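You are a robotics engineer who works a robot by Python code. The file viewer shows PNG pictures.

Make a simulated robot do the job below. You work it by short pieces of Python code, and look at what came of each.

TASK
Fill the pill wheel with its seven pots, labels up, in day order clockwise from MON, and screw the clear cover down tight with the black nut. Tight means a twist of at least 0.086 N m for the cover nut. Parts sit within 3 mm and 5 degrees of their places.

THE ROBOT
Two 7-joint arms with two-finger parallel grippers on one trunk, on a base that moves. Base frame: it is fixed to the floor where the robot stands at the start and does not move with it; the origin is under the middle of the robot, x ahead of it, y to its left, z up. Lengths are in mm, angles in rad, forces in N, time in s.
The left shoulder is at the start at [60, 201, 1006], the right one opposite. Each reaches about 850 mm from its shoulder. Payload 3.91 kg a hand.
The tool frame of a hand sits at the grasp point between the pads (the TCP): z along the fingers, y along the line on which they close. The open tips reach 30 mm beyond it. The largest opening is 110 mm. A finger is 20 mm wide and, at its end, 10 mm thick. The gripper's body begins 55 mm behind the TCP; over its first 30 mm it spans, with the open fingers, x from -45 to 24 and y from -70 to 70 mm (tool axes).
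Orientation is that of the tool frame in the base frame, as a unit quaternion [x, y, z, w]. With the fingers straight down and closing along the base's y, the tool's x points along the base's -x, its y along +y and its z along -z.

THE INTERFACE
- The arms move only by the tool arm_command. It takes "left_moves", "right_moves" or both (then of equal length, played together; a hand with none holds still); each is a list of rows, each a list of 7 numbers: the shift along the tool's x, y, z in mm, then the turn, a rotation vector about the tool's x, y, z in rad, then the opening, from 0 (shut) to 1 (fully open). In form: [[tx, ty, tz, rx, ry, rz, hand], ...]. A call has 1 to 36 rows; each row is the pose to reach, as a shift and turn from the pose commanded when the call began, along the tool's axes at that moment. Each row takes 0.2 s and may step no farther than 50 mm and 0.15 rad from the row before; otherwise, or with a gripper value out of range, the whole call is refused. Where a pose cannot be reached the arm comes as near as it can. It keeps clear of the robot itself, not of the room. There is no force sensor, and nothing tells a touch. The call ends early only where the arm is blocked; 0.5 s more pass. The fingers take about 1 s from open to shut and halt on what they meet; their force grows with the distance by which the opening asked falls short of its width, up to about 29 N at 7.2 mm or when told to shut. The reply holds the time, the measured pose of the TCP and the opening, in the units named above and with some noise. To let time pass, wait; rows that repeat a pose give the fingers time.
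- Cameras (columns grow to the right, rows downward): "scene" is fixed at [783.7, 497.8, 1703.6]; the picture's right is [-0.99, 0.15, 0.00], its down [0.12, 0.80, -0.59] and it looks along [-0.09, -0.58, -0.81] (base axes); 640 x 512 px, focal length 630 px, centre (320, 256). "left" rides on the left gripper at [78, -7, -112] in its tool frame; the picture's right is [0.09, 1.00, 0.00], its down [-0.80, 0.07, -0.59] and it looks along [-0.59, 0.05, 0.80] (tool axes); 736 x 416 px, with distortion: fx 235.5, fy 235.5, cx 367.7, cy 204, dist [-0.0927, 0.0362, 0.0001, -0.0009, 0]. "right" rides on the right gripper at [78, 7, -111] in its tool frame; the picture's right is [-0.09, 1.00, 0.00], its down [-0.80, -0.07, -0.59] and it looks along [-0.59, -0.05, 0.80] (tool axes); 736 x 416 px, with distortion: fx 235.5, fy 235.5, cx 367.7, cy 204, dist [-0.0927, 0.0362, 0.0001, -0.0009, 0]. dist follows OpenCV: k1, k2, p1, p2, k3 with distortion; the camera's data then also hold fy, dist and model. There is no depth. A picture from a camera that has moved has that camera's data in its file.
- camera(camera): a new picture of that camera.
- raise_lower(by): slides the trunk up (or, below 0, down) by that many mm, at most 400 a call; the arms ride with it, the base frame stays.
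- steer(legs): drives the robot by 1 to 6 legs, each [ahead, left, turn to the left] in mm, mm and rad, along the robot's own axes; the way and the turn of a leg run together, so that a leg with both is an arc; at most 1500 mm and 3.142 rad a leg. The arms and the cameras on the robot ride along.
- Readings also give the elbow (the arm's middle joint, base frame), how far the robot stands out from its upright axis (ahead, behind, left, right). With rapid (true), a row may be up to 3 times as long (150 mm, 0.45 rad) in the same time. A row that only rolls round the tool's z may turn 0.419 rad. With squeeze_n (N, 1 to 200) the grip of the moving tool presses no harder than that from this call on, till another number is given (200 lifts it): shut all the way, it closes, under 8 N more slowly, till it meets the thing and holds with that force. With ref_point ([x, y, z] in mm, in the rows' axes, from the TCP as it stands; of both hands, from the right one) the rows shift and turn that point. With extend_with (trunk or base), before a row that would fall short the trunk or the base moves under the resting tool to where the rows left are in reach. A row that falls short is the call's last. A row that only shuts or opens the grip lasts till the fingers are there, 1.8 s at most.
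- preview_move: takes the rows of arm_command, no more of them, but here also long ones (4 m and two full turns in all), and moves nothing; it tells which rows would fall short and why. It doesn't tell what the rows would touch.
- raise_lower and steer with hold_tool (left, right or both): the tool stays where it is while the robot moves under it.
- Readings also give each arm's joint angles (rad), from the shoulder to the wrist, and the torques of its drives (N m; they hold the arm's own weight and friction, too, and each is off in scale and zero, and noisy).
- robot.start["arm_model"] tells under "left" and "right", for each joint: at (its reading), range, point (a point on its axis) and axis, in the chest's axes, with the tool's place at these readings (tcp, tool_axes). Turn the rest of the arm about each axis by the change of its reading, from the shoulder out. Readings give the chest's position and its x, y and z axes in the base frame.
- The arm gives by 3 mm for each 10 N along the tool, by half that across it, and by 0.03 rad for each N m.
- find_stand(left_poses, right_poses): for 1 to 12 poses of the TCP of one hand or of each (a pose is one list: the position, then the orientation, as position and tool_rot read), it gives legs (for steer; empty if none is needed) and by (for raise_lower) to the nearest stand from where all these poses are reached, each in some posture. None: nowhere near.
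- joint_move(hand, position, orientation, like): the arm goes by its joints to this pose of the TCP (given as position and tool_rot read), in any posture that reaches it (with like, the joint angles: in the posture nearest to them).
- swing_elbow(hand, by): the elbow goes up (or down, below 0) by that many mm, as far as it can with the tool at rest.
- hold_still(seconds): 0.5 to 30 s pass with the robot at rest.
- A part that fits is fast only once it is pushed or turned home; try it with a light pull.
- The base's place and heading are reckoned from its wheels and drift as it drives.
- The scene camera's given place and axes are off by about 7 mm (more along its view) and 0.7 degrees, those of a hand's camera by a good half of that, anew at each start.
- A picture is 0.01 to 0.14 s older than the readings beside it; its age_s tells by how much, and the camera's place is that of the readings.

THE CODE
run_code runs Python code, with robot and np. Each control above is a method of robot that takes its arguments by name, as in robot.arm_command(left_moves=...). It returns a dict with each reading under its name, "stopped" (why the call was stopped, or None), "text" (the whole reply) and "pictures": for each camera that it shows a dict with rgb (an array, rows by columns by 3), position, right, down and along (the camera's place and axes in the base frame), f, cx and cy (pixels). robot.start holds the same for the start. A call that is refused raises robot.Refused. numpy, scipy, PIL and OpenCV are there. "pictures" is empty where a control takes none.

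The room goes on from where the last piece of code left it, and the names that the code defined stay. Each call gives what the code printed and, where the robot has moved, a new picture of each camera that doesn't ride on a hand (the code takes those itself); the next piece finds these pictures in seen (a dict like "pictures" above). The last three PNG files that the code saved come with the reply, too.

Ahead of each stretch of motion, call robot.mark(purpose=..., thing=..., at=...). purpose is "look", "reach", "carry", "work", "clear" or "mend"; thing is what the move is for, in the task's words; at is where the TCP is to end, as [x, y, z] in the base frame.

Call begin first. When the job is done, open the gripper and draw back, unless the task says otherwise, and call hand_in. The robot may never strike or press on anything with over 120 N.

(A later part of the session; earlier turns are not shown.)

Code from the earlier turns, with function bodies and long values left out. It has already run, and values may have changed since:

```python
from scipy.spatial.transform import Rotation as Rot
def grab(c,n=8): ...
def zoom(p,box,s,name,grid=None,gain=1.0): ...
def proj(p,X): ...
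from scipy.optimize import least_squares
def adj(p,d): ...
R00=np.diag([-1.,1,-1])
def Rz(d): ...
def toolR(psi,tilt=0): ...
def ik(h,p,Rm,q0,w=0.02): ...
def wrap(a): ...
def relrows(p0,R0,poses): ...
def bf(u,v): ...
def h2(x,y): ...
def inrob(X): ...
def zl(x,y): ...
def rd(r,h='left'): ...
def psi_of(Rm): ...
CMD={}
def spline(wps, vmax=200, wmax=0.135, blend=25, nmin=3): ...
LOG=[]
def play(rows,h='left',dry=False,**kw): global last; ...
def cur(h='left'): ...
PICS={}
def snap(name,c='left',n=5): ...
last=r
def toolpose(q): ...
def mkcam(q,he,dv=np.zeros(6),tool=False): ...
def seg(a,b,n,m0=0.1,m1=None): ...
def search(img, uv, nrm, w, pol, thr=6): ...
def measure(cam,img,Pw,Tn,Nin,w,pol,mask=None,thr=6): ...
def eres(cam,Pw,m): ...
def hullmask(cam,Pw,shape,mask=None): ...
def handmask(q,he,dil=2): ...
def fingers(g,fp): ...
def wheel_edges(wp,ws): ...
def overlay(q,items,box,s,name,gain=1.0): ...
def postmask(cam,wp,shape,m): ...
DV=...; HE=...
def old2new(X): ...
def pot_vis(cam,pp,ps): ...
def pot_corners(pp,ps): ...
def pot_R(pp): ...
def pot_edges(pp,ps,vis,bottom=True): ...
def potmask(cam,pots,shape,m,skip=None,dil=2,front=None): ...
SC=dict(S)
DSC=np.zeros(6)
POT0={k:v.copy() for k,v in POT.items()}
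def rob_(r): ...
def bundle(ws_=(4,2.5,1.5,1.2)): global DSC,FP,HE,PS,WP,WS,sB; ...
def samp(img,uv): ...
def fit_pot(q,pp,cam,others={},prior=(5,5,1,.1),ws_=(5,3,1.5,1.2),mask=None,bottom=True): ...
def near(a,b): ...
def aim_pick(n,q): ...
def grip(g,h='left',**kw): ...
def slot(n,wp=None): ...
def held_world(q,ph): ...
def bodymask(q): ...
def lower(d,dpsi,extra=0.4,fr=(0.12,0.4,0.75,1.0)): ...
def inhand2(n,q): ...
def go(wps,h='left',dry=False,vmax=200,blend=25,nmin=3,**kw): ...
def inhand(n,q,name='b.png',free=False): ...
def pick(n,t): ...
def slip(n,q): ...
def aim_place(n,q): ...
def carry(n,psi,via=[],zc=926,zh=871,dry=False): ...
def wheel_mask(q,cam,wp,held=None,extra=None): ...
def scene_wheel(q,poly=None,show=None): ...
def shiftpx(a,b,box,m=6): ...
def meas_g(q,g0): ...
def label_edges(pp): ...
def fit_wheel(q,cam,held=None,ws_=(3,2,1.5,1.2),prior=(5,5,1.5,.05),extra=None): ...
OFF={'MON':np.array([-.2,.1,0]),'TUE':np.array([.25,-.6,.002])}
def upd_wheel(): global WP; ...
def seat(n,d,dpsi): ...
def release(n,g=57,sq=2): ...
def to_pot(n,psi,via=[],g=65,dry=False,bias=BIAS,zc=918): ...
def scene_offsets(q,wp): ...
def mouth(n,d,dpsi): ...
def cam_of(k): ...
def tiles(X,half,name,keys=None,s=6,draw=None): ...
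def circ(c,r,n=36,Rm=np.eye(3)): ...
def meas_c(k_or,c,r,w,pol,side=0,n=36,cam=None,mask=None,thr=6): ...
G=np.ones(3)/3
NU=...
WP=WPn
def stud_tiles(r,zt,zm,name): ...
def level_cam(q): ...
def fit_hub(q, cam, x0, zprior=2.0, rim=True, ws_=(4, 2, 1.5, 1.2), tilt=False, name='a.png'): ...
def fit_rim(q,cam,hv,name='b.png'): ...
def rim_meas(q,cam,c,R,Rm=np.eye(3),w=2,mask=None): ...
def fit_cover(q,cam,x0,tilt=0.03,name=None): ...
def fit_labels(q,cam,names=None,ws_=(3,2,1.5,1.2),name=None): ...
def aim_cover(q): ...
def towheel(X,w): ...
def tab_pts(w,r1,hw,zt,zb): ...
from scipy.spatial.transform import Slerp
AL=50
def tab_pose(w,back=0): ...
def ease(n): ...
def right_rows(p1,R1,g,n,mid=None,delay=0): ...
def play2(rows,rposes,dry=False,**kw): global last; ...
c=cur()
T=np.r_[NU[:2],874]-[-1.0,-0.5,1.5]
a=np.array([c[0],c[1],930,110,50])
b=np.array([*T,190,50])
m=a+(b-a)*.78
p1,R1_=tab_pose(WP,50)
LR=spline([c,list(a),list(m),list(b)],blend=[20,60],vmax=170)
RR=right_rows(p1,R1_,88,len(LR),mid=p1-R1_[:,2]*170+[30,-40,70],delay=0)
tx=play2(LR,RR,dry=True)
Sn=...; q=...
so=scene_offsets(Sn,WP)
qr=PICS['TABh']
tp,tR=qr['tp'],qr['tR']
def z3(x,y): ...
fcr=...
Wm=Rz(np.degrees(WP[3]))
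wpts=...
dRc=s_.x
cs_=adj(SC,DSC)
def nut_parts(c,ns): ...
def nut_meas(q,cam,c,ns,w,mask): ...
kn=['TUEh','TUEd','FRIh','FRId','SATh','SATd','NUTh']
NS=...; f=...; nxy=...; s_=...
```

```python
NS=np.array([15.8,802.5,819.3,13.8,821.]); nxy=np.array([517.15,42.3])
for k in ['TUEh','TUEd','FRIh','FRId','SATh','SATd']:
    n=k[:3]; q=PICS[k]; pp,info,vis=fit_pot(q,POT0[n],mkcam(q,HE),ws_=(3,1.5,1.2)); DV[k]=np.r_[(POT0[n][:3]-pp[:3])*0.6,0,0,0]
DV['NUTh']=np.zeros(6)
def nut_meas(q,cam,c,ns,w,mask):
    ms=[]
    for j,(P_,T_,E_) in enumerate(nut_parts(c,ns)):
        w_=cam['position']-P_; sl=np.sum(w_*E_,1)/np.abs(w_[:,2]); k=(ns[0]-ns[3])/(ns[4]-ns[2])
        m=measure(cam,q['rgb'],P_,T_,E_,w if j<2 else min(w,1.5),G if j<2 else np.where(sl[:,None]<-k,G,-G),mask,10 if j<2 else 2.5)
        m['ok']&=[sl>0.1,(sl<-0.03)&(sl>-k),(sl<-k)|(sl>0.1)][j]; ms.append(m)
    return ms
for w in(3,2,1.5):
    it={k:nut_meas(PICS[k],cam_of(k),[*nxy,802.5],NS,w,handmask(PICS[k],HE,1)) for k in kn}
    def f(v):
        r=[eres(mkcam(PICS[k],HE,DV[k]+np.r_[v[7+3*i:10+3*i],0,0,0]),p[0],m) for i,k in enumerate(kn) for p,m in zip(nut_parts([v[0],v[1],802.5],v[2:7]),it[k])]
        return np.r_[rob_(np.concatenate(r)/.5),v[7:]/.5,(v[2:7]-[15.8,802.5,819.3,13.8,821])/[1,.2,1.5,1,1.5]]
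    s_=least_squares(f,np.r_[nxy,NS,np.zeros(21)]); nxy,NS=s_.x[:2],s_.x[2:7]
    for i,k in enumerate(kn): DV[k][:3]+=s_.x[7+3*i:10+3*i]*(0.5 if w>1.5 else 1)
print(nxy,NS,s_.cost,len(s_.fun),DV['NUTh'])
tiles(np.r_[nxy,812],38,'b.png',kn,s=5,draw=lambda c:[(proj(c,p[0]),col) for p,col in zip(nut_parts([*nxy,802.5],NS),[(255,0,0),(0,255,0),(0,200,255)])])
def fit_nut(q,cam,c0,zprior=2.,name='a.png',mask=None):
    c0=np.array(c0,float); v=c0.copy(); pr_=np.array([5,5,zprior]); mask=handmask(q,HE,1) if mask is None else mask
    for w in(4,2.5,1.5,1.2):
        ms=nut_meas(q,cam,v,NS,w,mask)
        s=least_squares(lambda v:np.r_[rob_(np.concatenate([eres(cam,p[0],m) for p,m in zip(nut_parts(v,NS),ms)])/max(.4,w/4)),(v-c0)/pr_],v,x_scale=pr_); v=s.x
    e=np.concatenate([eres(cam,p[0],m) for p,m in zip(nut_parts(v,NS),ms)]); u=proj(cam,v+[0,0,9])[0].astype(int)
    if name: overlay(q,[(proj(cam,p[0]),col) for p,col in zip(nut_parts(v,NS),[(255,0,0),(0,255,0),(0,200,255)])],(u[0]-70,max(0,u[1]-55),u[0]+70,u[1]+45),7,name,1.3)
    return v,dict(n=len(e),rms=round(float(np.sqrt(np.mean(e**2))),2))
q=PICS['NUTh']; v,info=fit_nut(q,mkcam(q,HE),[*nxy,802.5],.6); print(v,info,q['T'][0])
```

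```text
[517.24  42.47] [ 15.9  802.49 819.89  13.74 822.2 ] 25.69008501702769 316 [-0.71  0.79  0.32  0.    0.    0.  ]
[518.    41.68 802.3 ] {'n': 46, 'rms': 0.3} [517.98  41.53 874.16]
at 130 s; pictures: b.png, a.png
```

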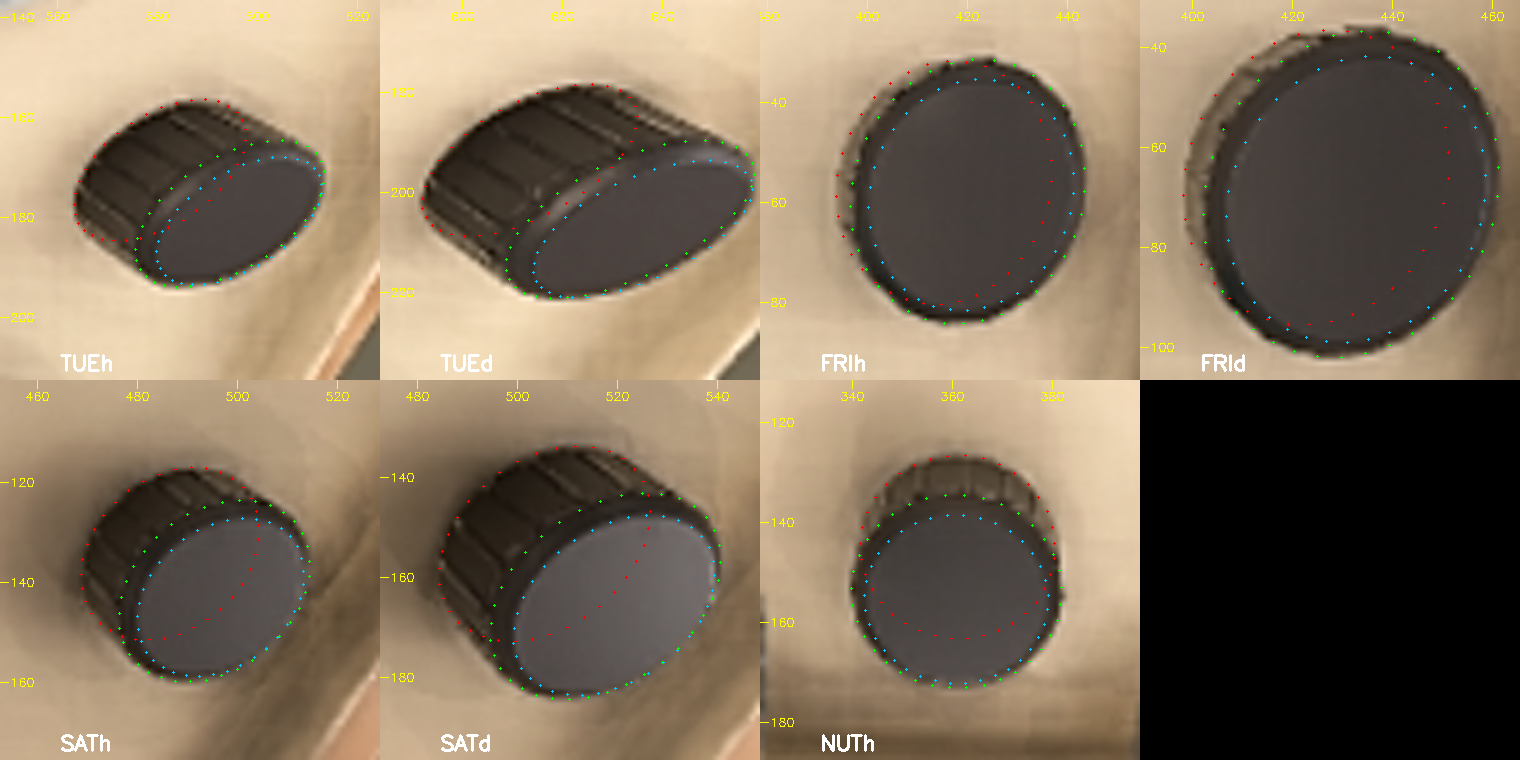

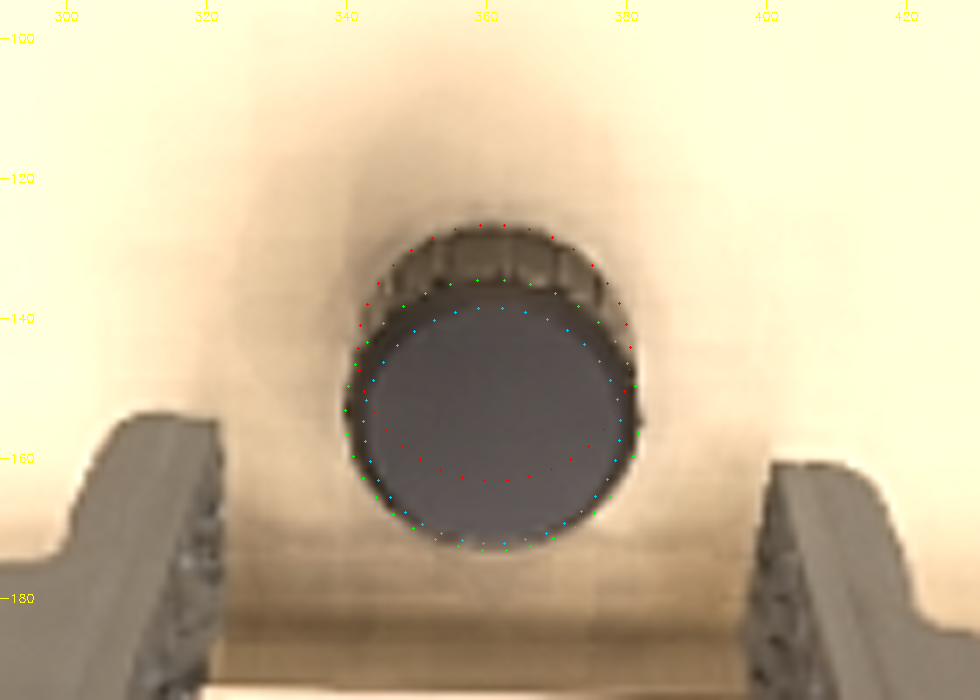

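```python
c=cur(); d=np.r_[v[:2],v[2]+33.2]-q['T'][0]; t=np.array(c[:3])+d
LR=spline([c,[t[0],t[1],t[2]+22,190,50],[*t,190,50]],vmax=70,blend=10,nmin=5)
p2,R2_=tab_pose(WP,0); p2=p2+[0.3,0,-0.8]
play2(LR,right_rows(p2,R2_,88,len(LR)))
q=snap('NUTd'); nv,info=fit_nut(q,level_cam(q),[0,0,-33.5],2.); print(nv,info)
qr=snap('TABd','right',8); zoom(qr,(230,100,520,260),5,'b.png',20,.9); zoom(grab('scene',8),(70,130,240,330),5,'c.png',20)
```

```text
t 131.7 stopped None chest z 1076.0
left [517.4  43.2 835.2] err [-0.64 -0.01  1.36] rot err [-0.23 -0.02  0.21] grip 50.0 q [1.581, 0.881, -0.431, 0.909, 0.468, 1.082, 1.131] elbow [677.4, -183.4, 1189.3]
right [1003.7 -299.2  829.2] err [ 0.34  1.52 -0.28] rot err [-0.24 -0.14 -0.18] grip 88.2 q [-1.031, 1.395, -0.192, 1.506, -0.826, -0.419, 0.503] elbow [948.4, -605.6, 1233.2]
[  1.04   2.17 -32.81] {'n': 36, 'rms': 0.21}
at 132 s; pictures: scene, a.png, b.png, c.png
```

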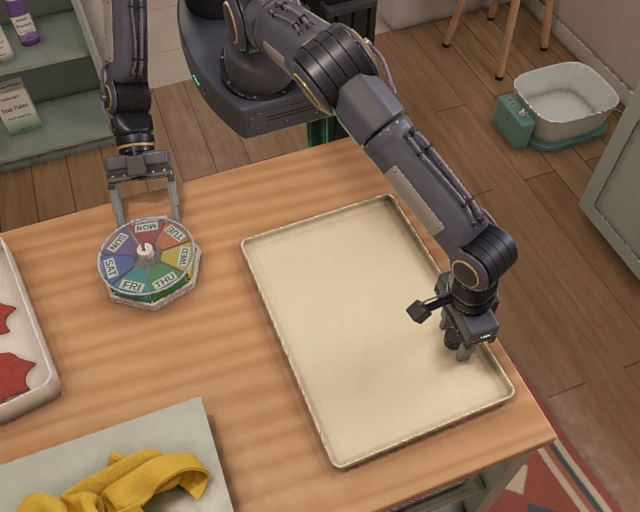

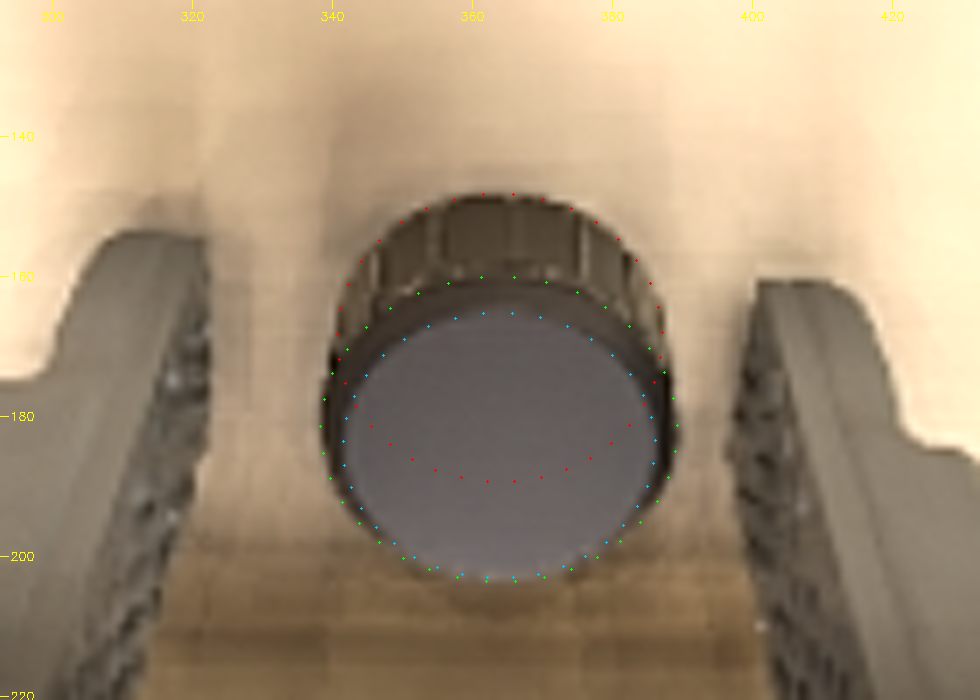

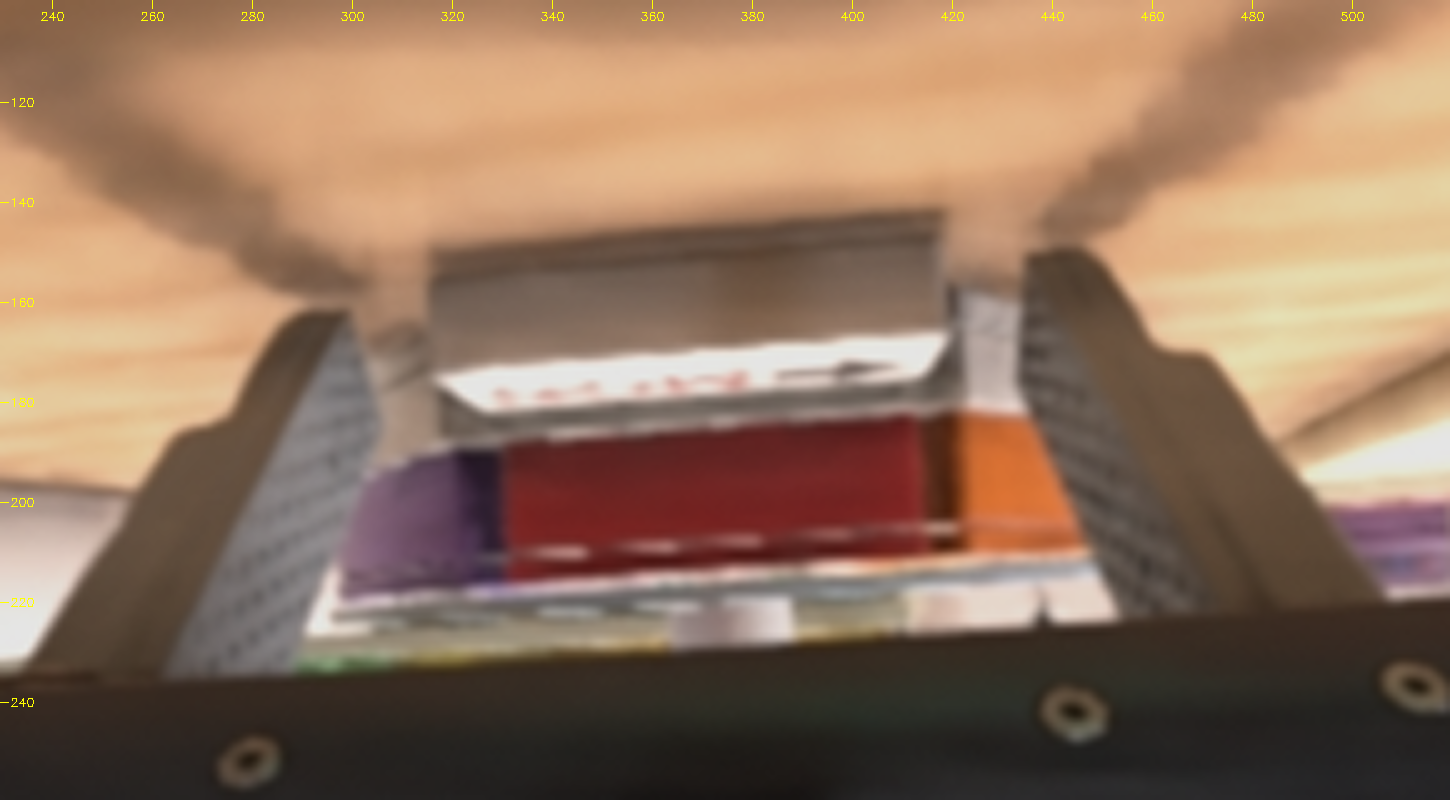

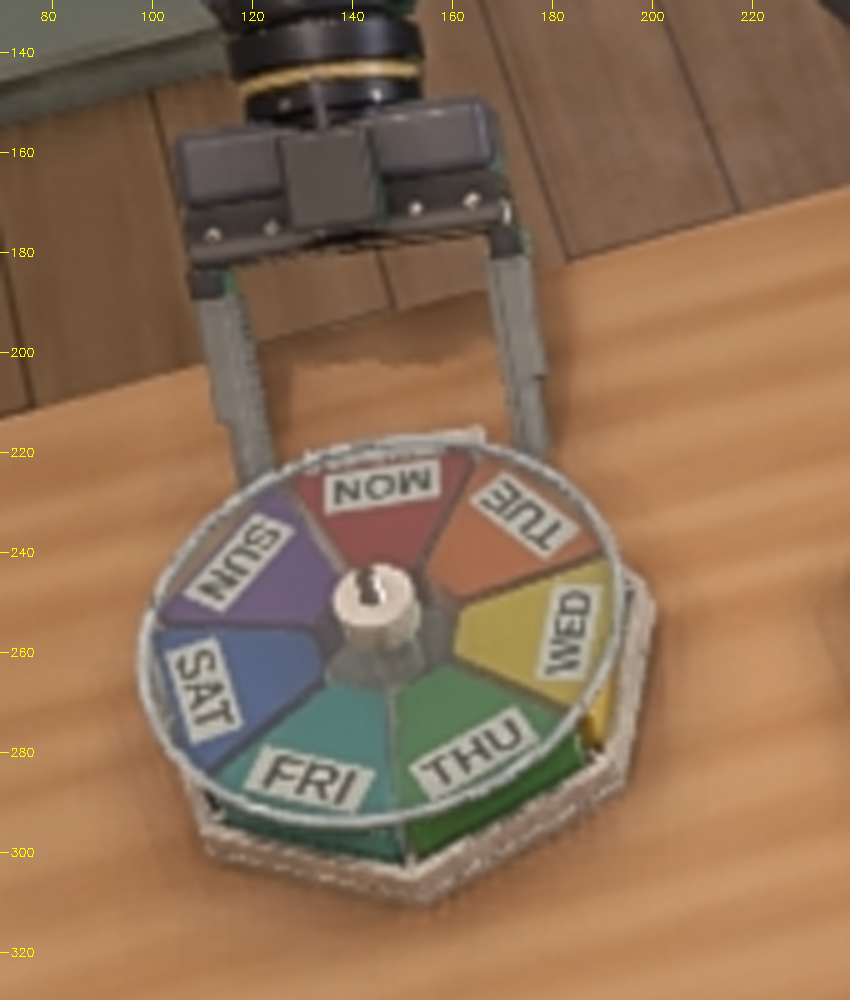

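```python
w=cur(); w[4]=0
r=play2([w],[(CMD['right']['p'],CMD['right']['R'],0)],squeeze_n=12)
q=snap('NUTg'); nv2,info=fit_nut(q,level_cam(q),[nv[0],0,nv[2]],.3); print(nv2,info)
Sn=grab('scene',8); so=scene_offsets(Sn,WP); print('wheel shift',np.mean([so[k]-OFF[k] for k in so],0)*[1,1,57.3])
qr=snap('TABg','right',8); zoom(qr,(230,100,520,260),5,'b.png',20,.9)
print(r['left_joint torques'],r['right_joint torques'])
```

```text
t 133.5 stopped None chest z 1076.0
left [517.7  42.8 835.1] err [-0.34 -0.41  1.26] rot err [-0.12  0.1   0.21] grip 31.5 q [1.58, 0.88, -0.431, 0.915, 0.468, 1.077, 1.129] elbow [677.1, -183.7, 1189.3]
right [1003.5 -299.8  829.9] err [0.14 0.92 0.42] rot err [ 0.05 -0.06 -0.14] grip 65.8 q [-1.031, 1.393, -0.192, 1.508, -0.822, -0.422, 0.499] elbow [948.4, -605.6, 1233.2]
[  1.42   0.06 -32.8 ] {'n': 28, 'rms': 0.2}
wheel shift [-0.03 -0.19  0.13]
[0.5, -18.16, -1.11, -3.05, 0.09, -0.08, 0.08] [-2.89, -16.29, -0.18, -2.78, 0.1, -0.25, -0.01]
at 134 s; pictures: scene, a.png, b.png
```

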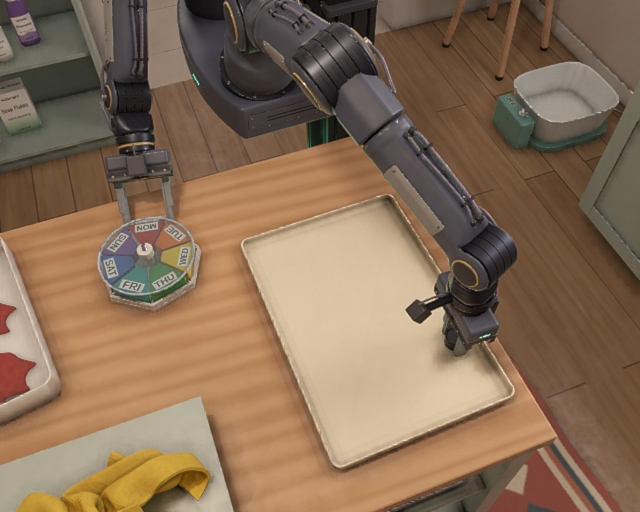

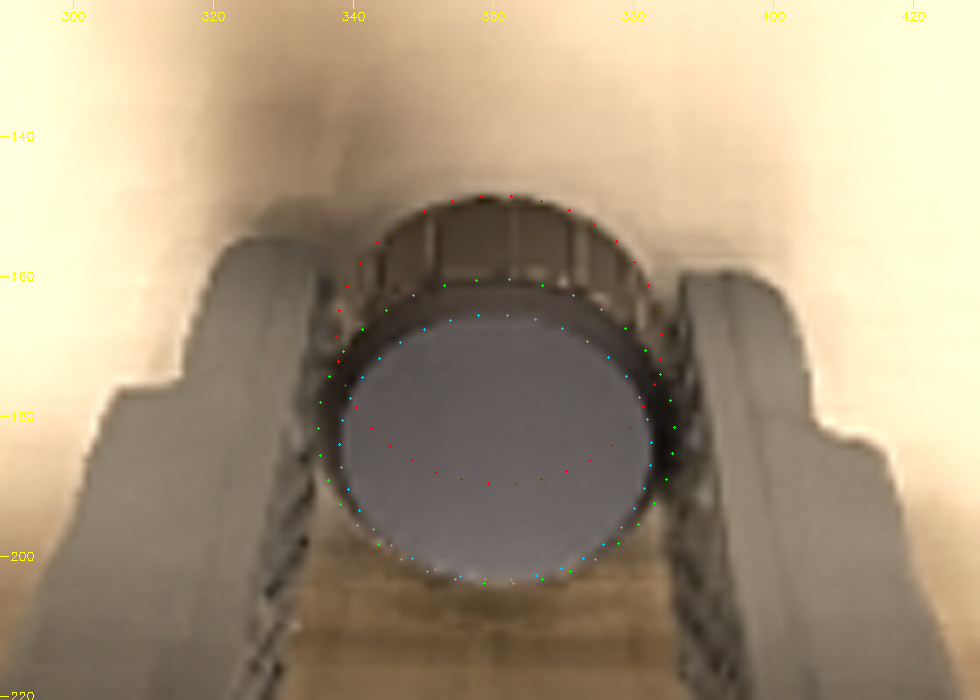

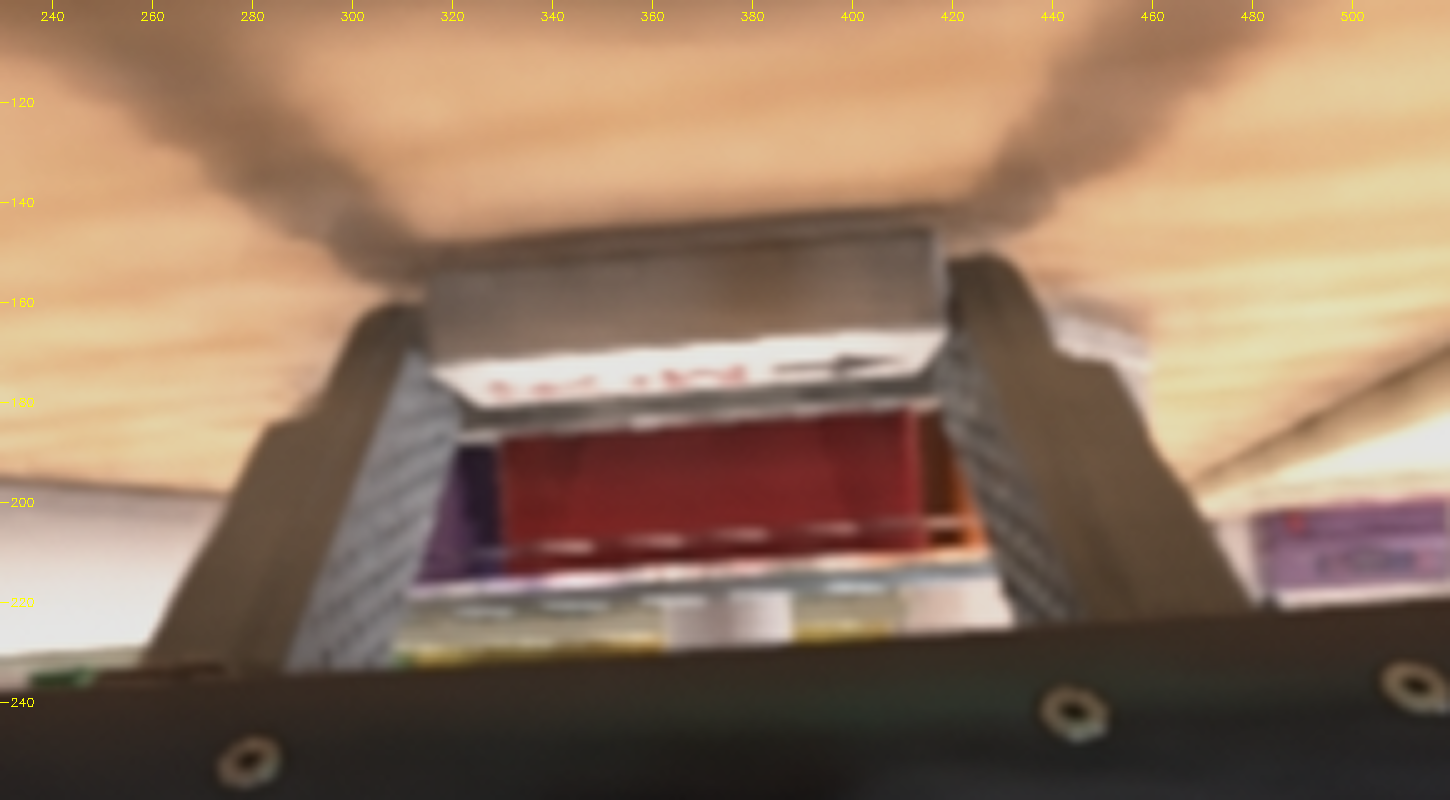

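```python
WP[:2]+=[0,-0.2]; WP[3]+=np.radians(.13); NH=nv2.copy()
c=cur(); PSI=205; T=np.r_[WP[:2],872+7+32.8]-[-0.2,-0.3,0.5]-Rz(PSI)@np.r_[NH[:2],0]
Wn=[[c[0],c[1],915,190,0],[T[0],T[1],930,PSI,0],[*T,PSI,0]]
tx=go(Wn,blend=[50,30],vmax=190,dry=True); print(tx)
if 'every row' in tx:
    robot.mark(purpose='carry',thing='black nut',at=[float(WP[0]),float(WP[1]),900.])
    go(Wn,blend=[50,30],vmax=190)
    def aim_nut(q,z=None):
        v,info=fit_nut(q,level_cam(q),NH,1.0 if z is None else z); wp,wi=fit_labels(q,mkcam(q,HE),name='b.png'); tp,tR=q['T']; bw=tp+tR@R00@v
        d=np.r_[wp[:2],wp[2]+54.5]-bw; print('nut in hand',v,info,'wheel',wp*[1,1,1,57.296],wi,'\n  nut mouth to stud top',d,'tool-cmd',tp-CMD['left']['p'],'torque',last['left_joint torques']); return d
    d=aim_nut(snap('NUTs'),.2); print([l for l in last['text'].split('\n') if 'allow' in l])
```

```text
every row is in reach
t 137.6 rows 18 stopped None pos [1000.  -183.1  911.8] err [-0.84 -0.05  0.5 ] rot err deg [-0.05  0.22 -0.18] grip 31.5 q [0.166, 0.447, -0.565, 1.82, -0.066, 0.719, 2.738] chest z 1074.9
nut in hand [  1.26  -0.02 -32.79] {'n': 40, 'rms': 0.39} wheel [ 998.2  -184.19  817.43  -88.05] {'n': 127, 'rms': 0.26, 'med': 0.18} 
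  nut mouth to stud top [ 0.02 -0.82 -7.18] tool-cmd [-1.39  0.2   0.59] torque [-2.62, -9.81, 0.88, -2.56, 0.13, -0.22, 0.0]
["left joints allow a turn about the tool's z of: [6.283, -1.047]"]
at 138 s; pictures: scene, a.png, b.png
```

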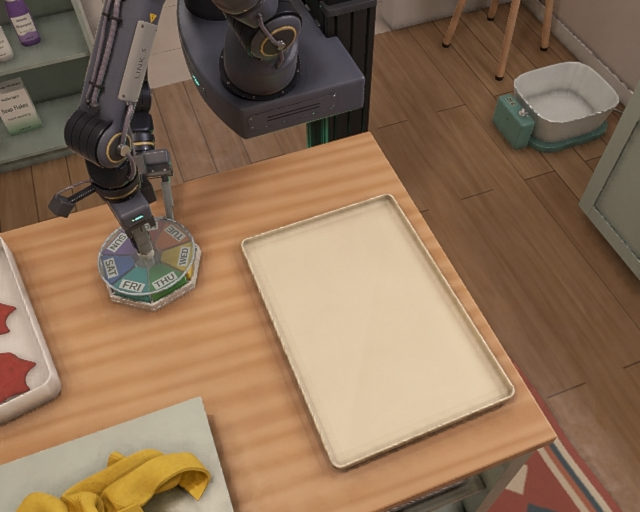

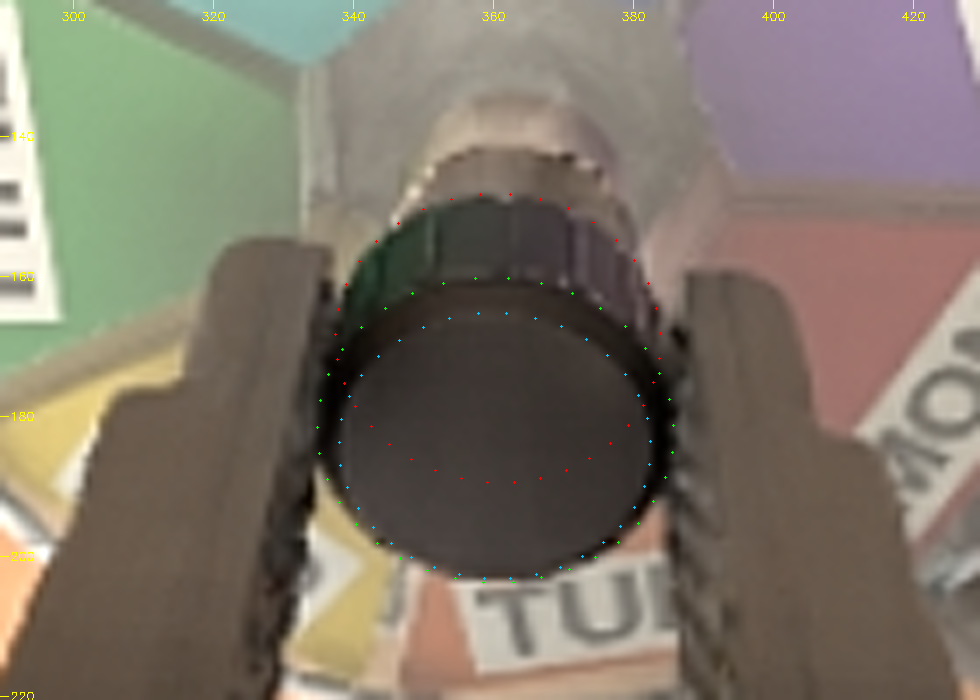

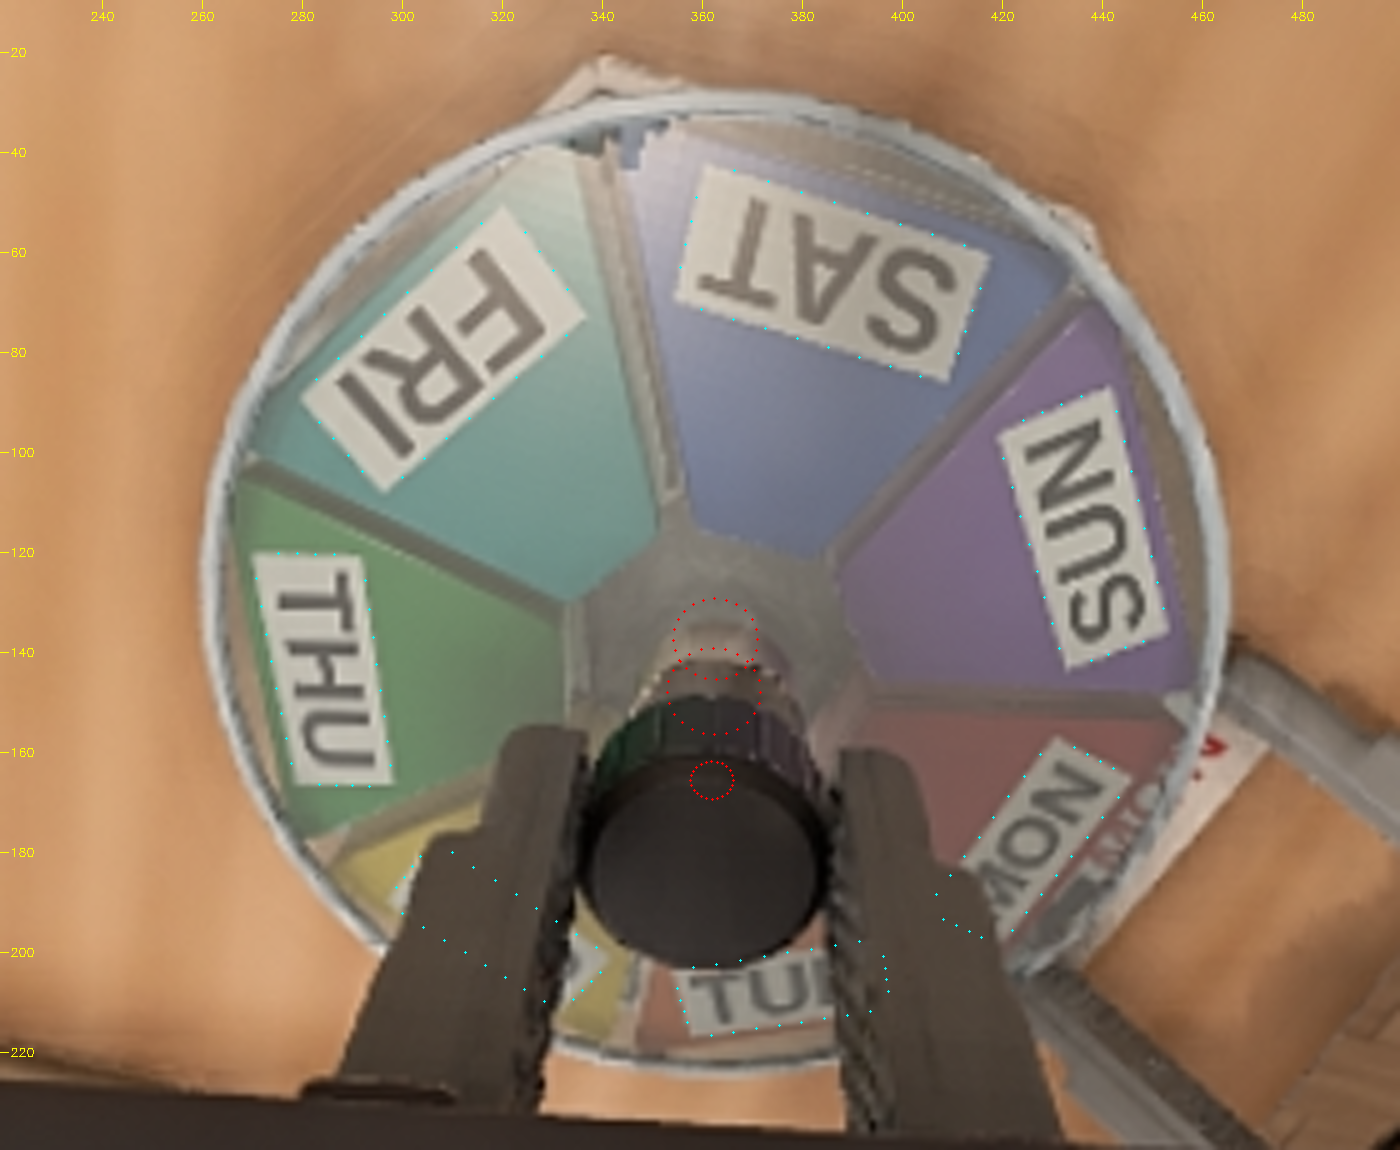

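```python
c=cur(); play([[c[0]+d[0],c[1]+d[1],c[2]-3,PSI,0],[c[0]+d[0],c[1]+d[1],c[2]-6,PSI,0]])
d=aim_nut(snap('NUTs2'),.2)
```

```text
t 138.3 rows 2 stopped None pos [1000.4 -184.7  906.5] err [-0.46 -0.83  1.2 ] rot err deg [-0.14  0.09 -0.4 ] grip 31.5 q [0.171, 0.461, -0.562, 1.822, -0.058, 0.705, 2.733] chest z 1074.9
nut in hand [  1.26  -0.01 -32.78] {'n': 35, 'rms': 0.33} wheel [ 998.62 -184.41  817.35  -88.11] {'n': 128, 'rms': 0.24, 'med': 0.15} 
  nut mouth to stud top [-0.39 -0.21 -1.88] tool-cmd [-0.6   0.24  1.21] torque [-2.55, -9.9, 0.92, -2.68, 0.14, -0.16, 0.02]
at 138 s; pictures: scene, a.png, b.png
```

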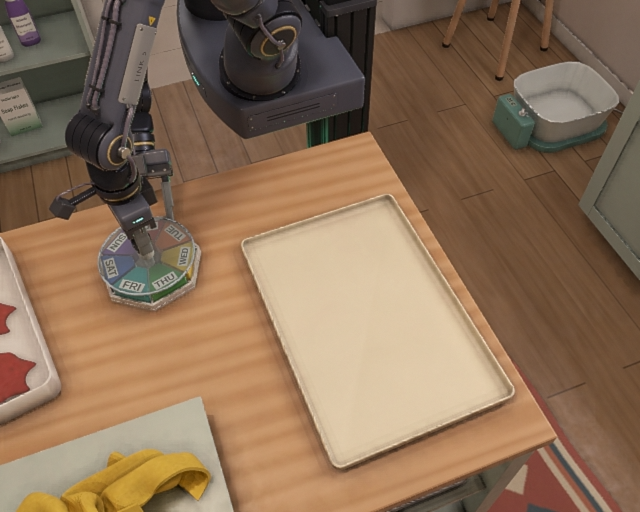

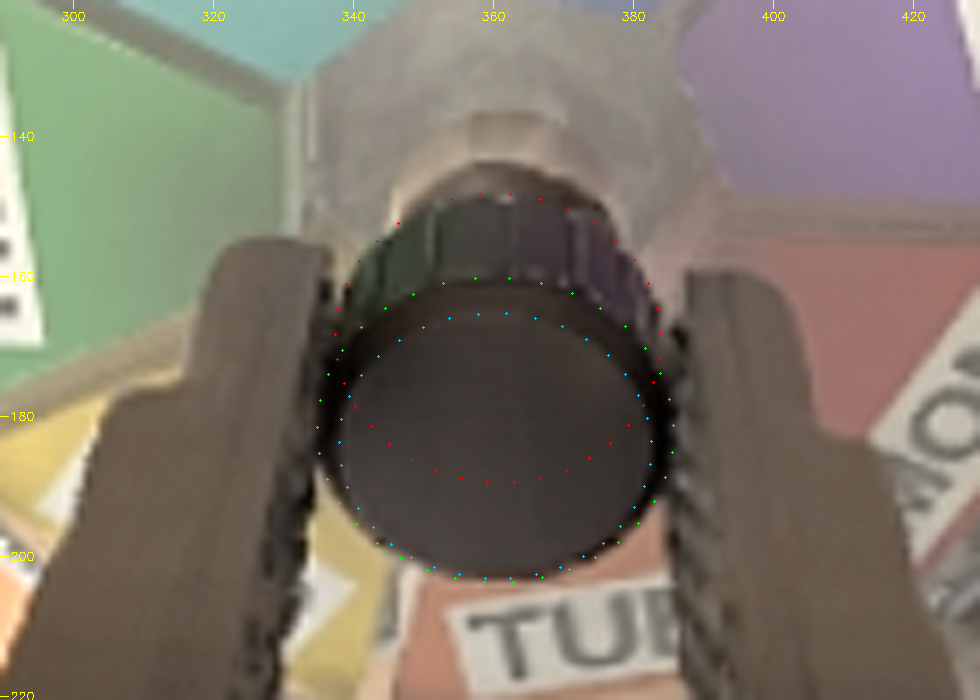

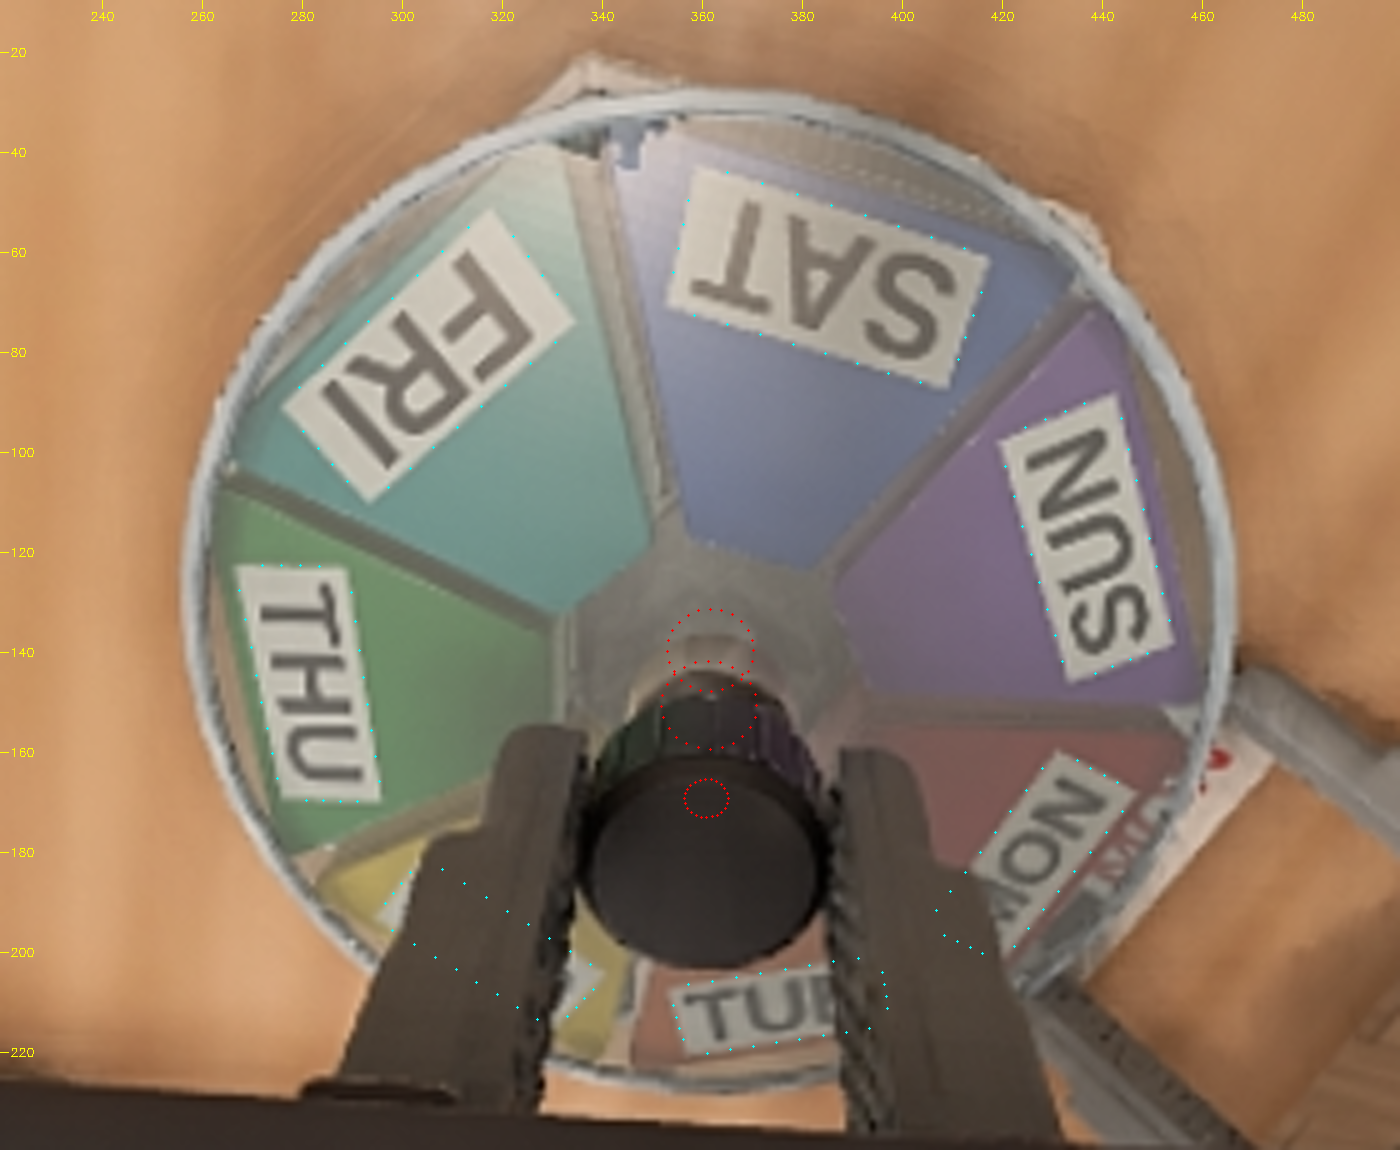

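```python
c=cur(); play([[c[0]+d[0]*.7,c[1]+d[1]*.7,c[2]-z,PSI,0] for z in (1.5,4,7)])
d=aim_nut(snap('NUTs3'),1.)
```

```text
t 139.3 rows 3 stopped None pos [ 998.7 -183.9  898.2] err [-1.89  0.12 -0.1 ] rot err deg [-0.05  0.22 -0.18] grip 31.5 q [0.187, 0.48, -0.557, 1.826, -0.047, 0.681, 2.724] chest z 1074.9
nut in hand [  1.12  -0.02 -32.58] {'n': 40, 'rms': 0.34} wheel [ 998.21 -183.69  816.99  -88.01] {'n': 127, 'rms': 0.24, 'med': 0.16} 
  nut mouth to stud top [ 0.14 -0.41  6.33] tool-cmd [-1.39  1.2  -0.56] torque [-2.91, -9.9, 0.87, -2.74, 0.06, -0.19, 0.1]
at 139 s; pictures: scene, a.png, b.png
```

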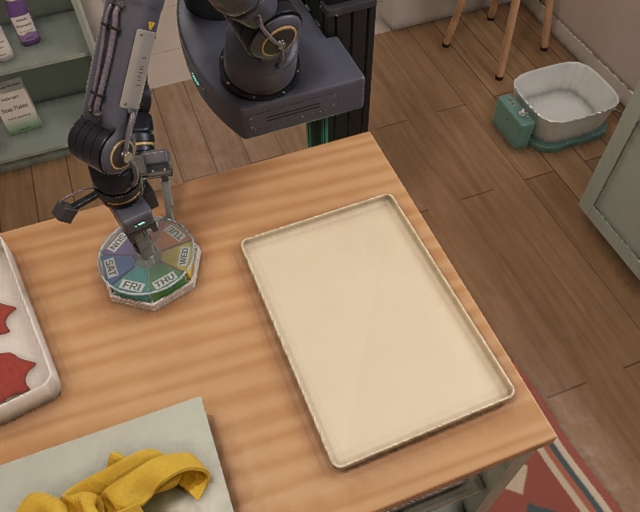

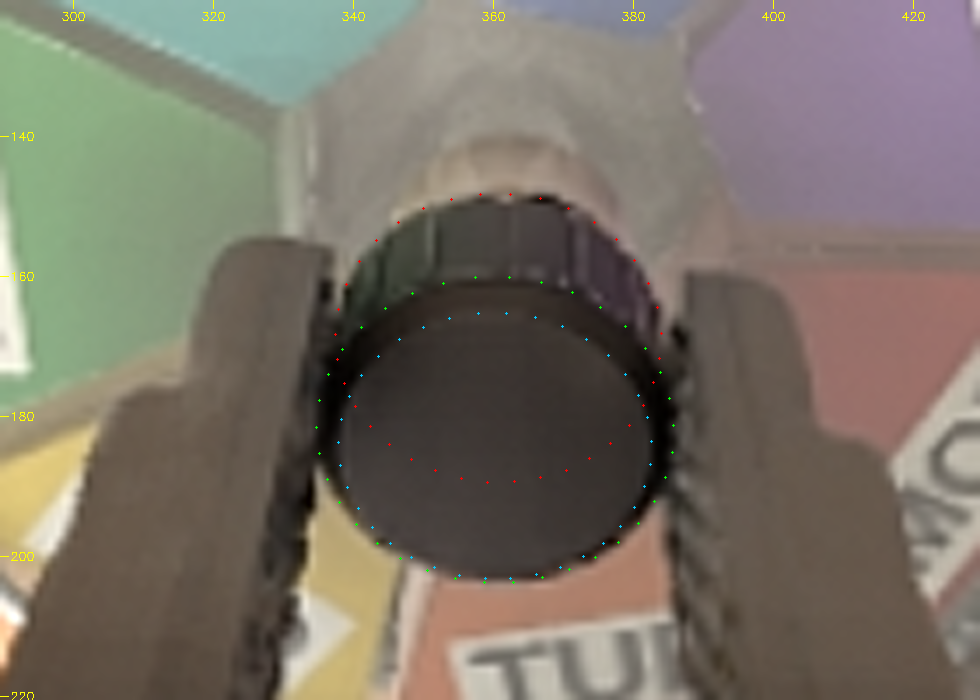

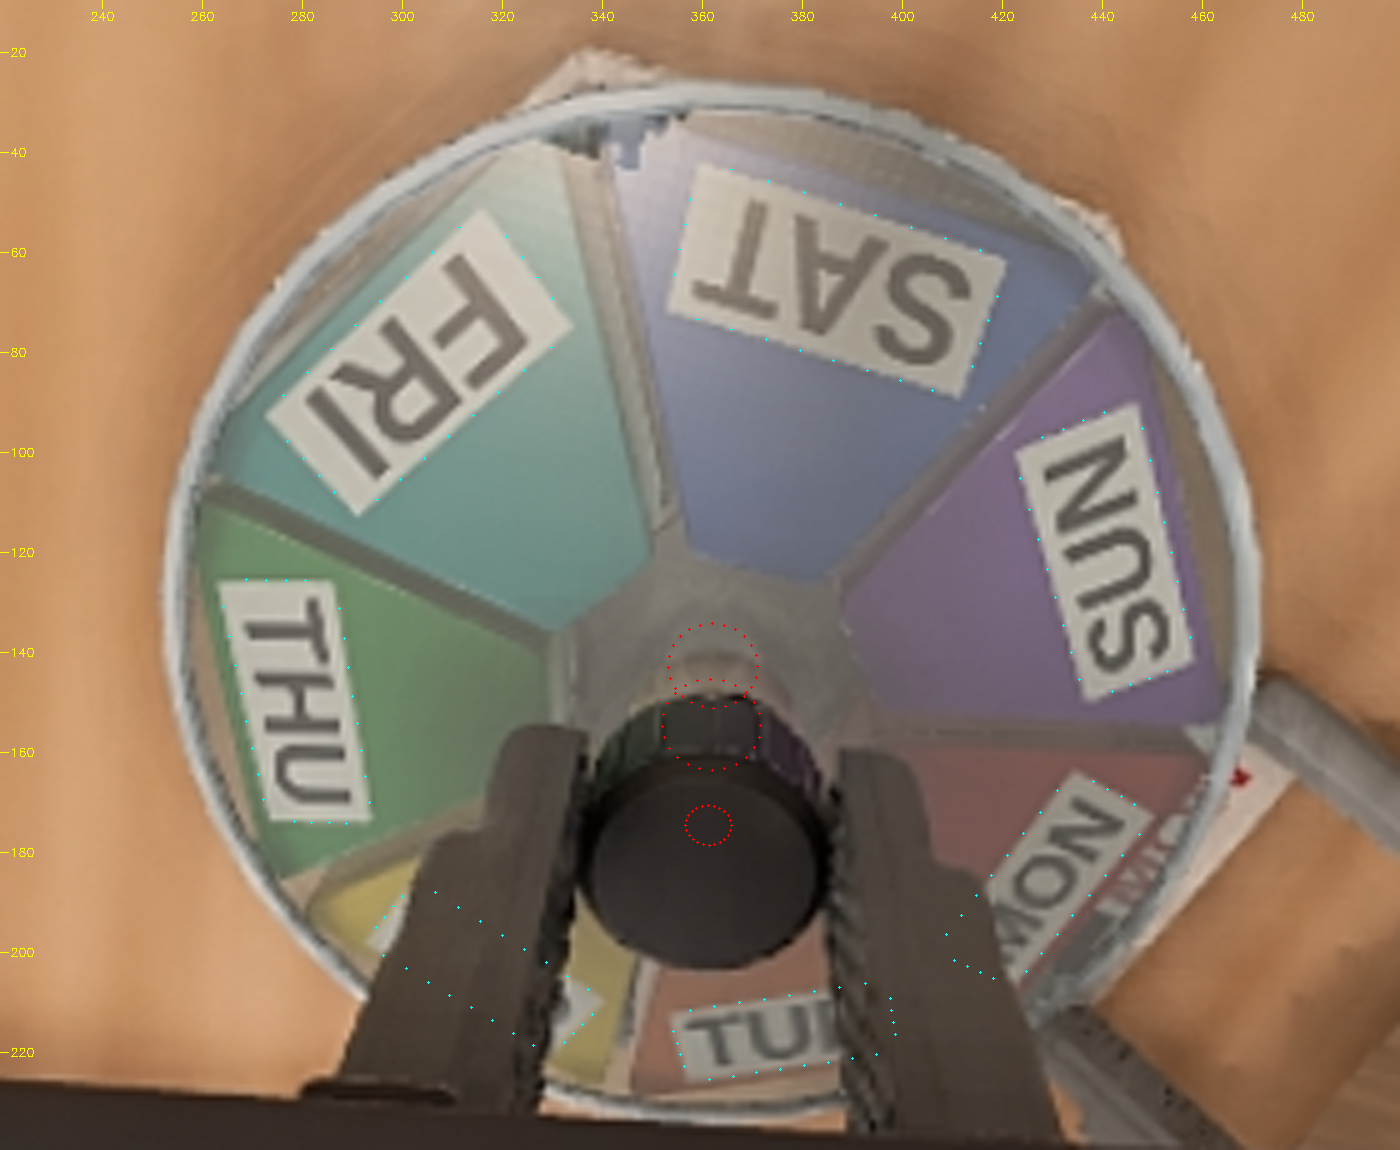

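```python
c=cur(); play([[c[0],c[1]-0.2,c[2]-z,PSI,0] for z in (2,4.2,6)])
d=aim_nut(snap('NUTs4'),1.)
zoom(grab('right',8),(300,170,460,250),8,'c.png',20,.9)
```

```text
t 140.1 rows 3 stopped None pos [ 999.6 -184.   895.4] err [-0.99  0.22  3.1 ] rot err deg [-0.05  0.22 -0.18] grip 31.5 q [0.19, 0.487, -0.555, 1.826, -0.044, 0.675, 2.721] chest z 1075.1
nut in hand [  1.48  -0.04 -33.  ] {'n': 39, 'rms': 0.3} wheel [ 998.42 -184.2   817.09  -88.03] {'n': 127, 'rms': 0.22, 'med': 0.14} 
  nut mouth to stud top [0.18 0.17 9.34] tool-cmd [-0.87  0.48  2.95] torque [-2.02, -7.36, 1.04, -2.19, 0.28, -0.85, 0.02]
at 140 s; pictures: scene, a.png, b.png, c.png
```

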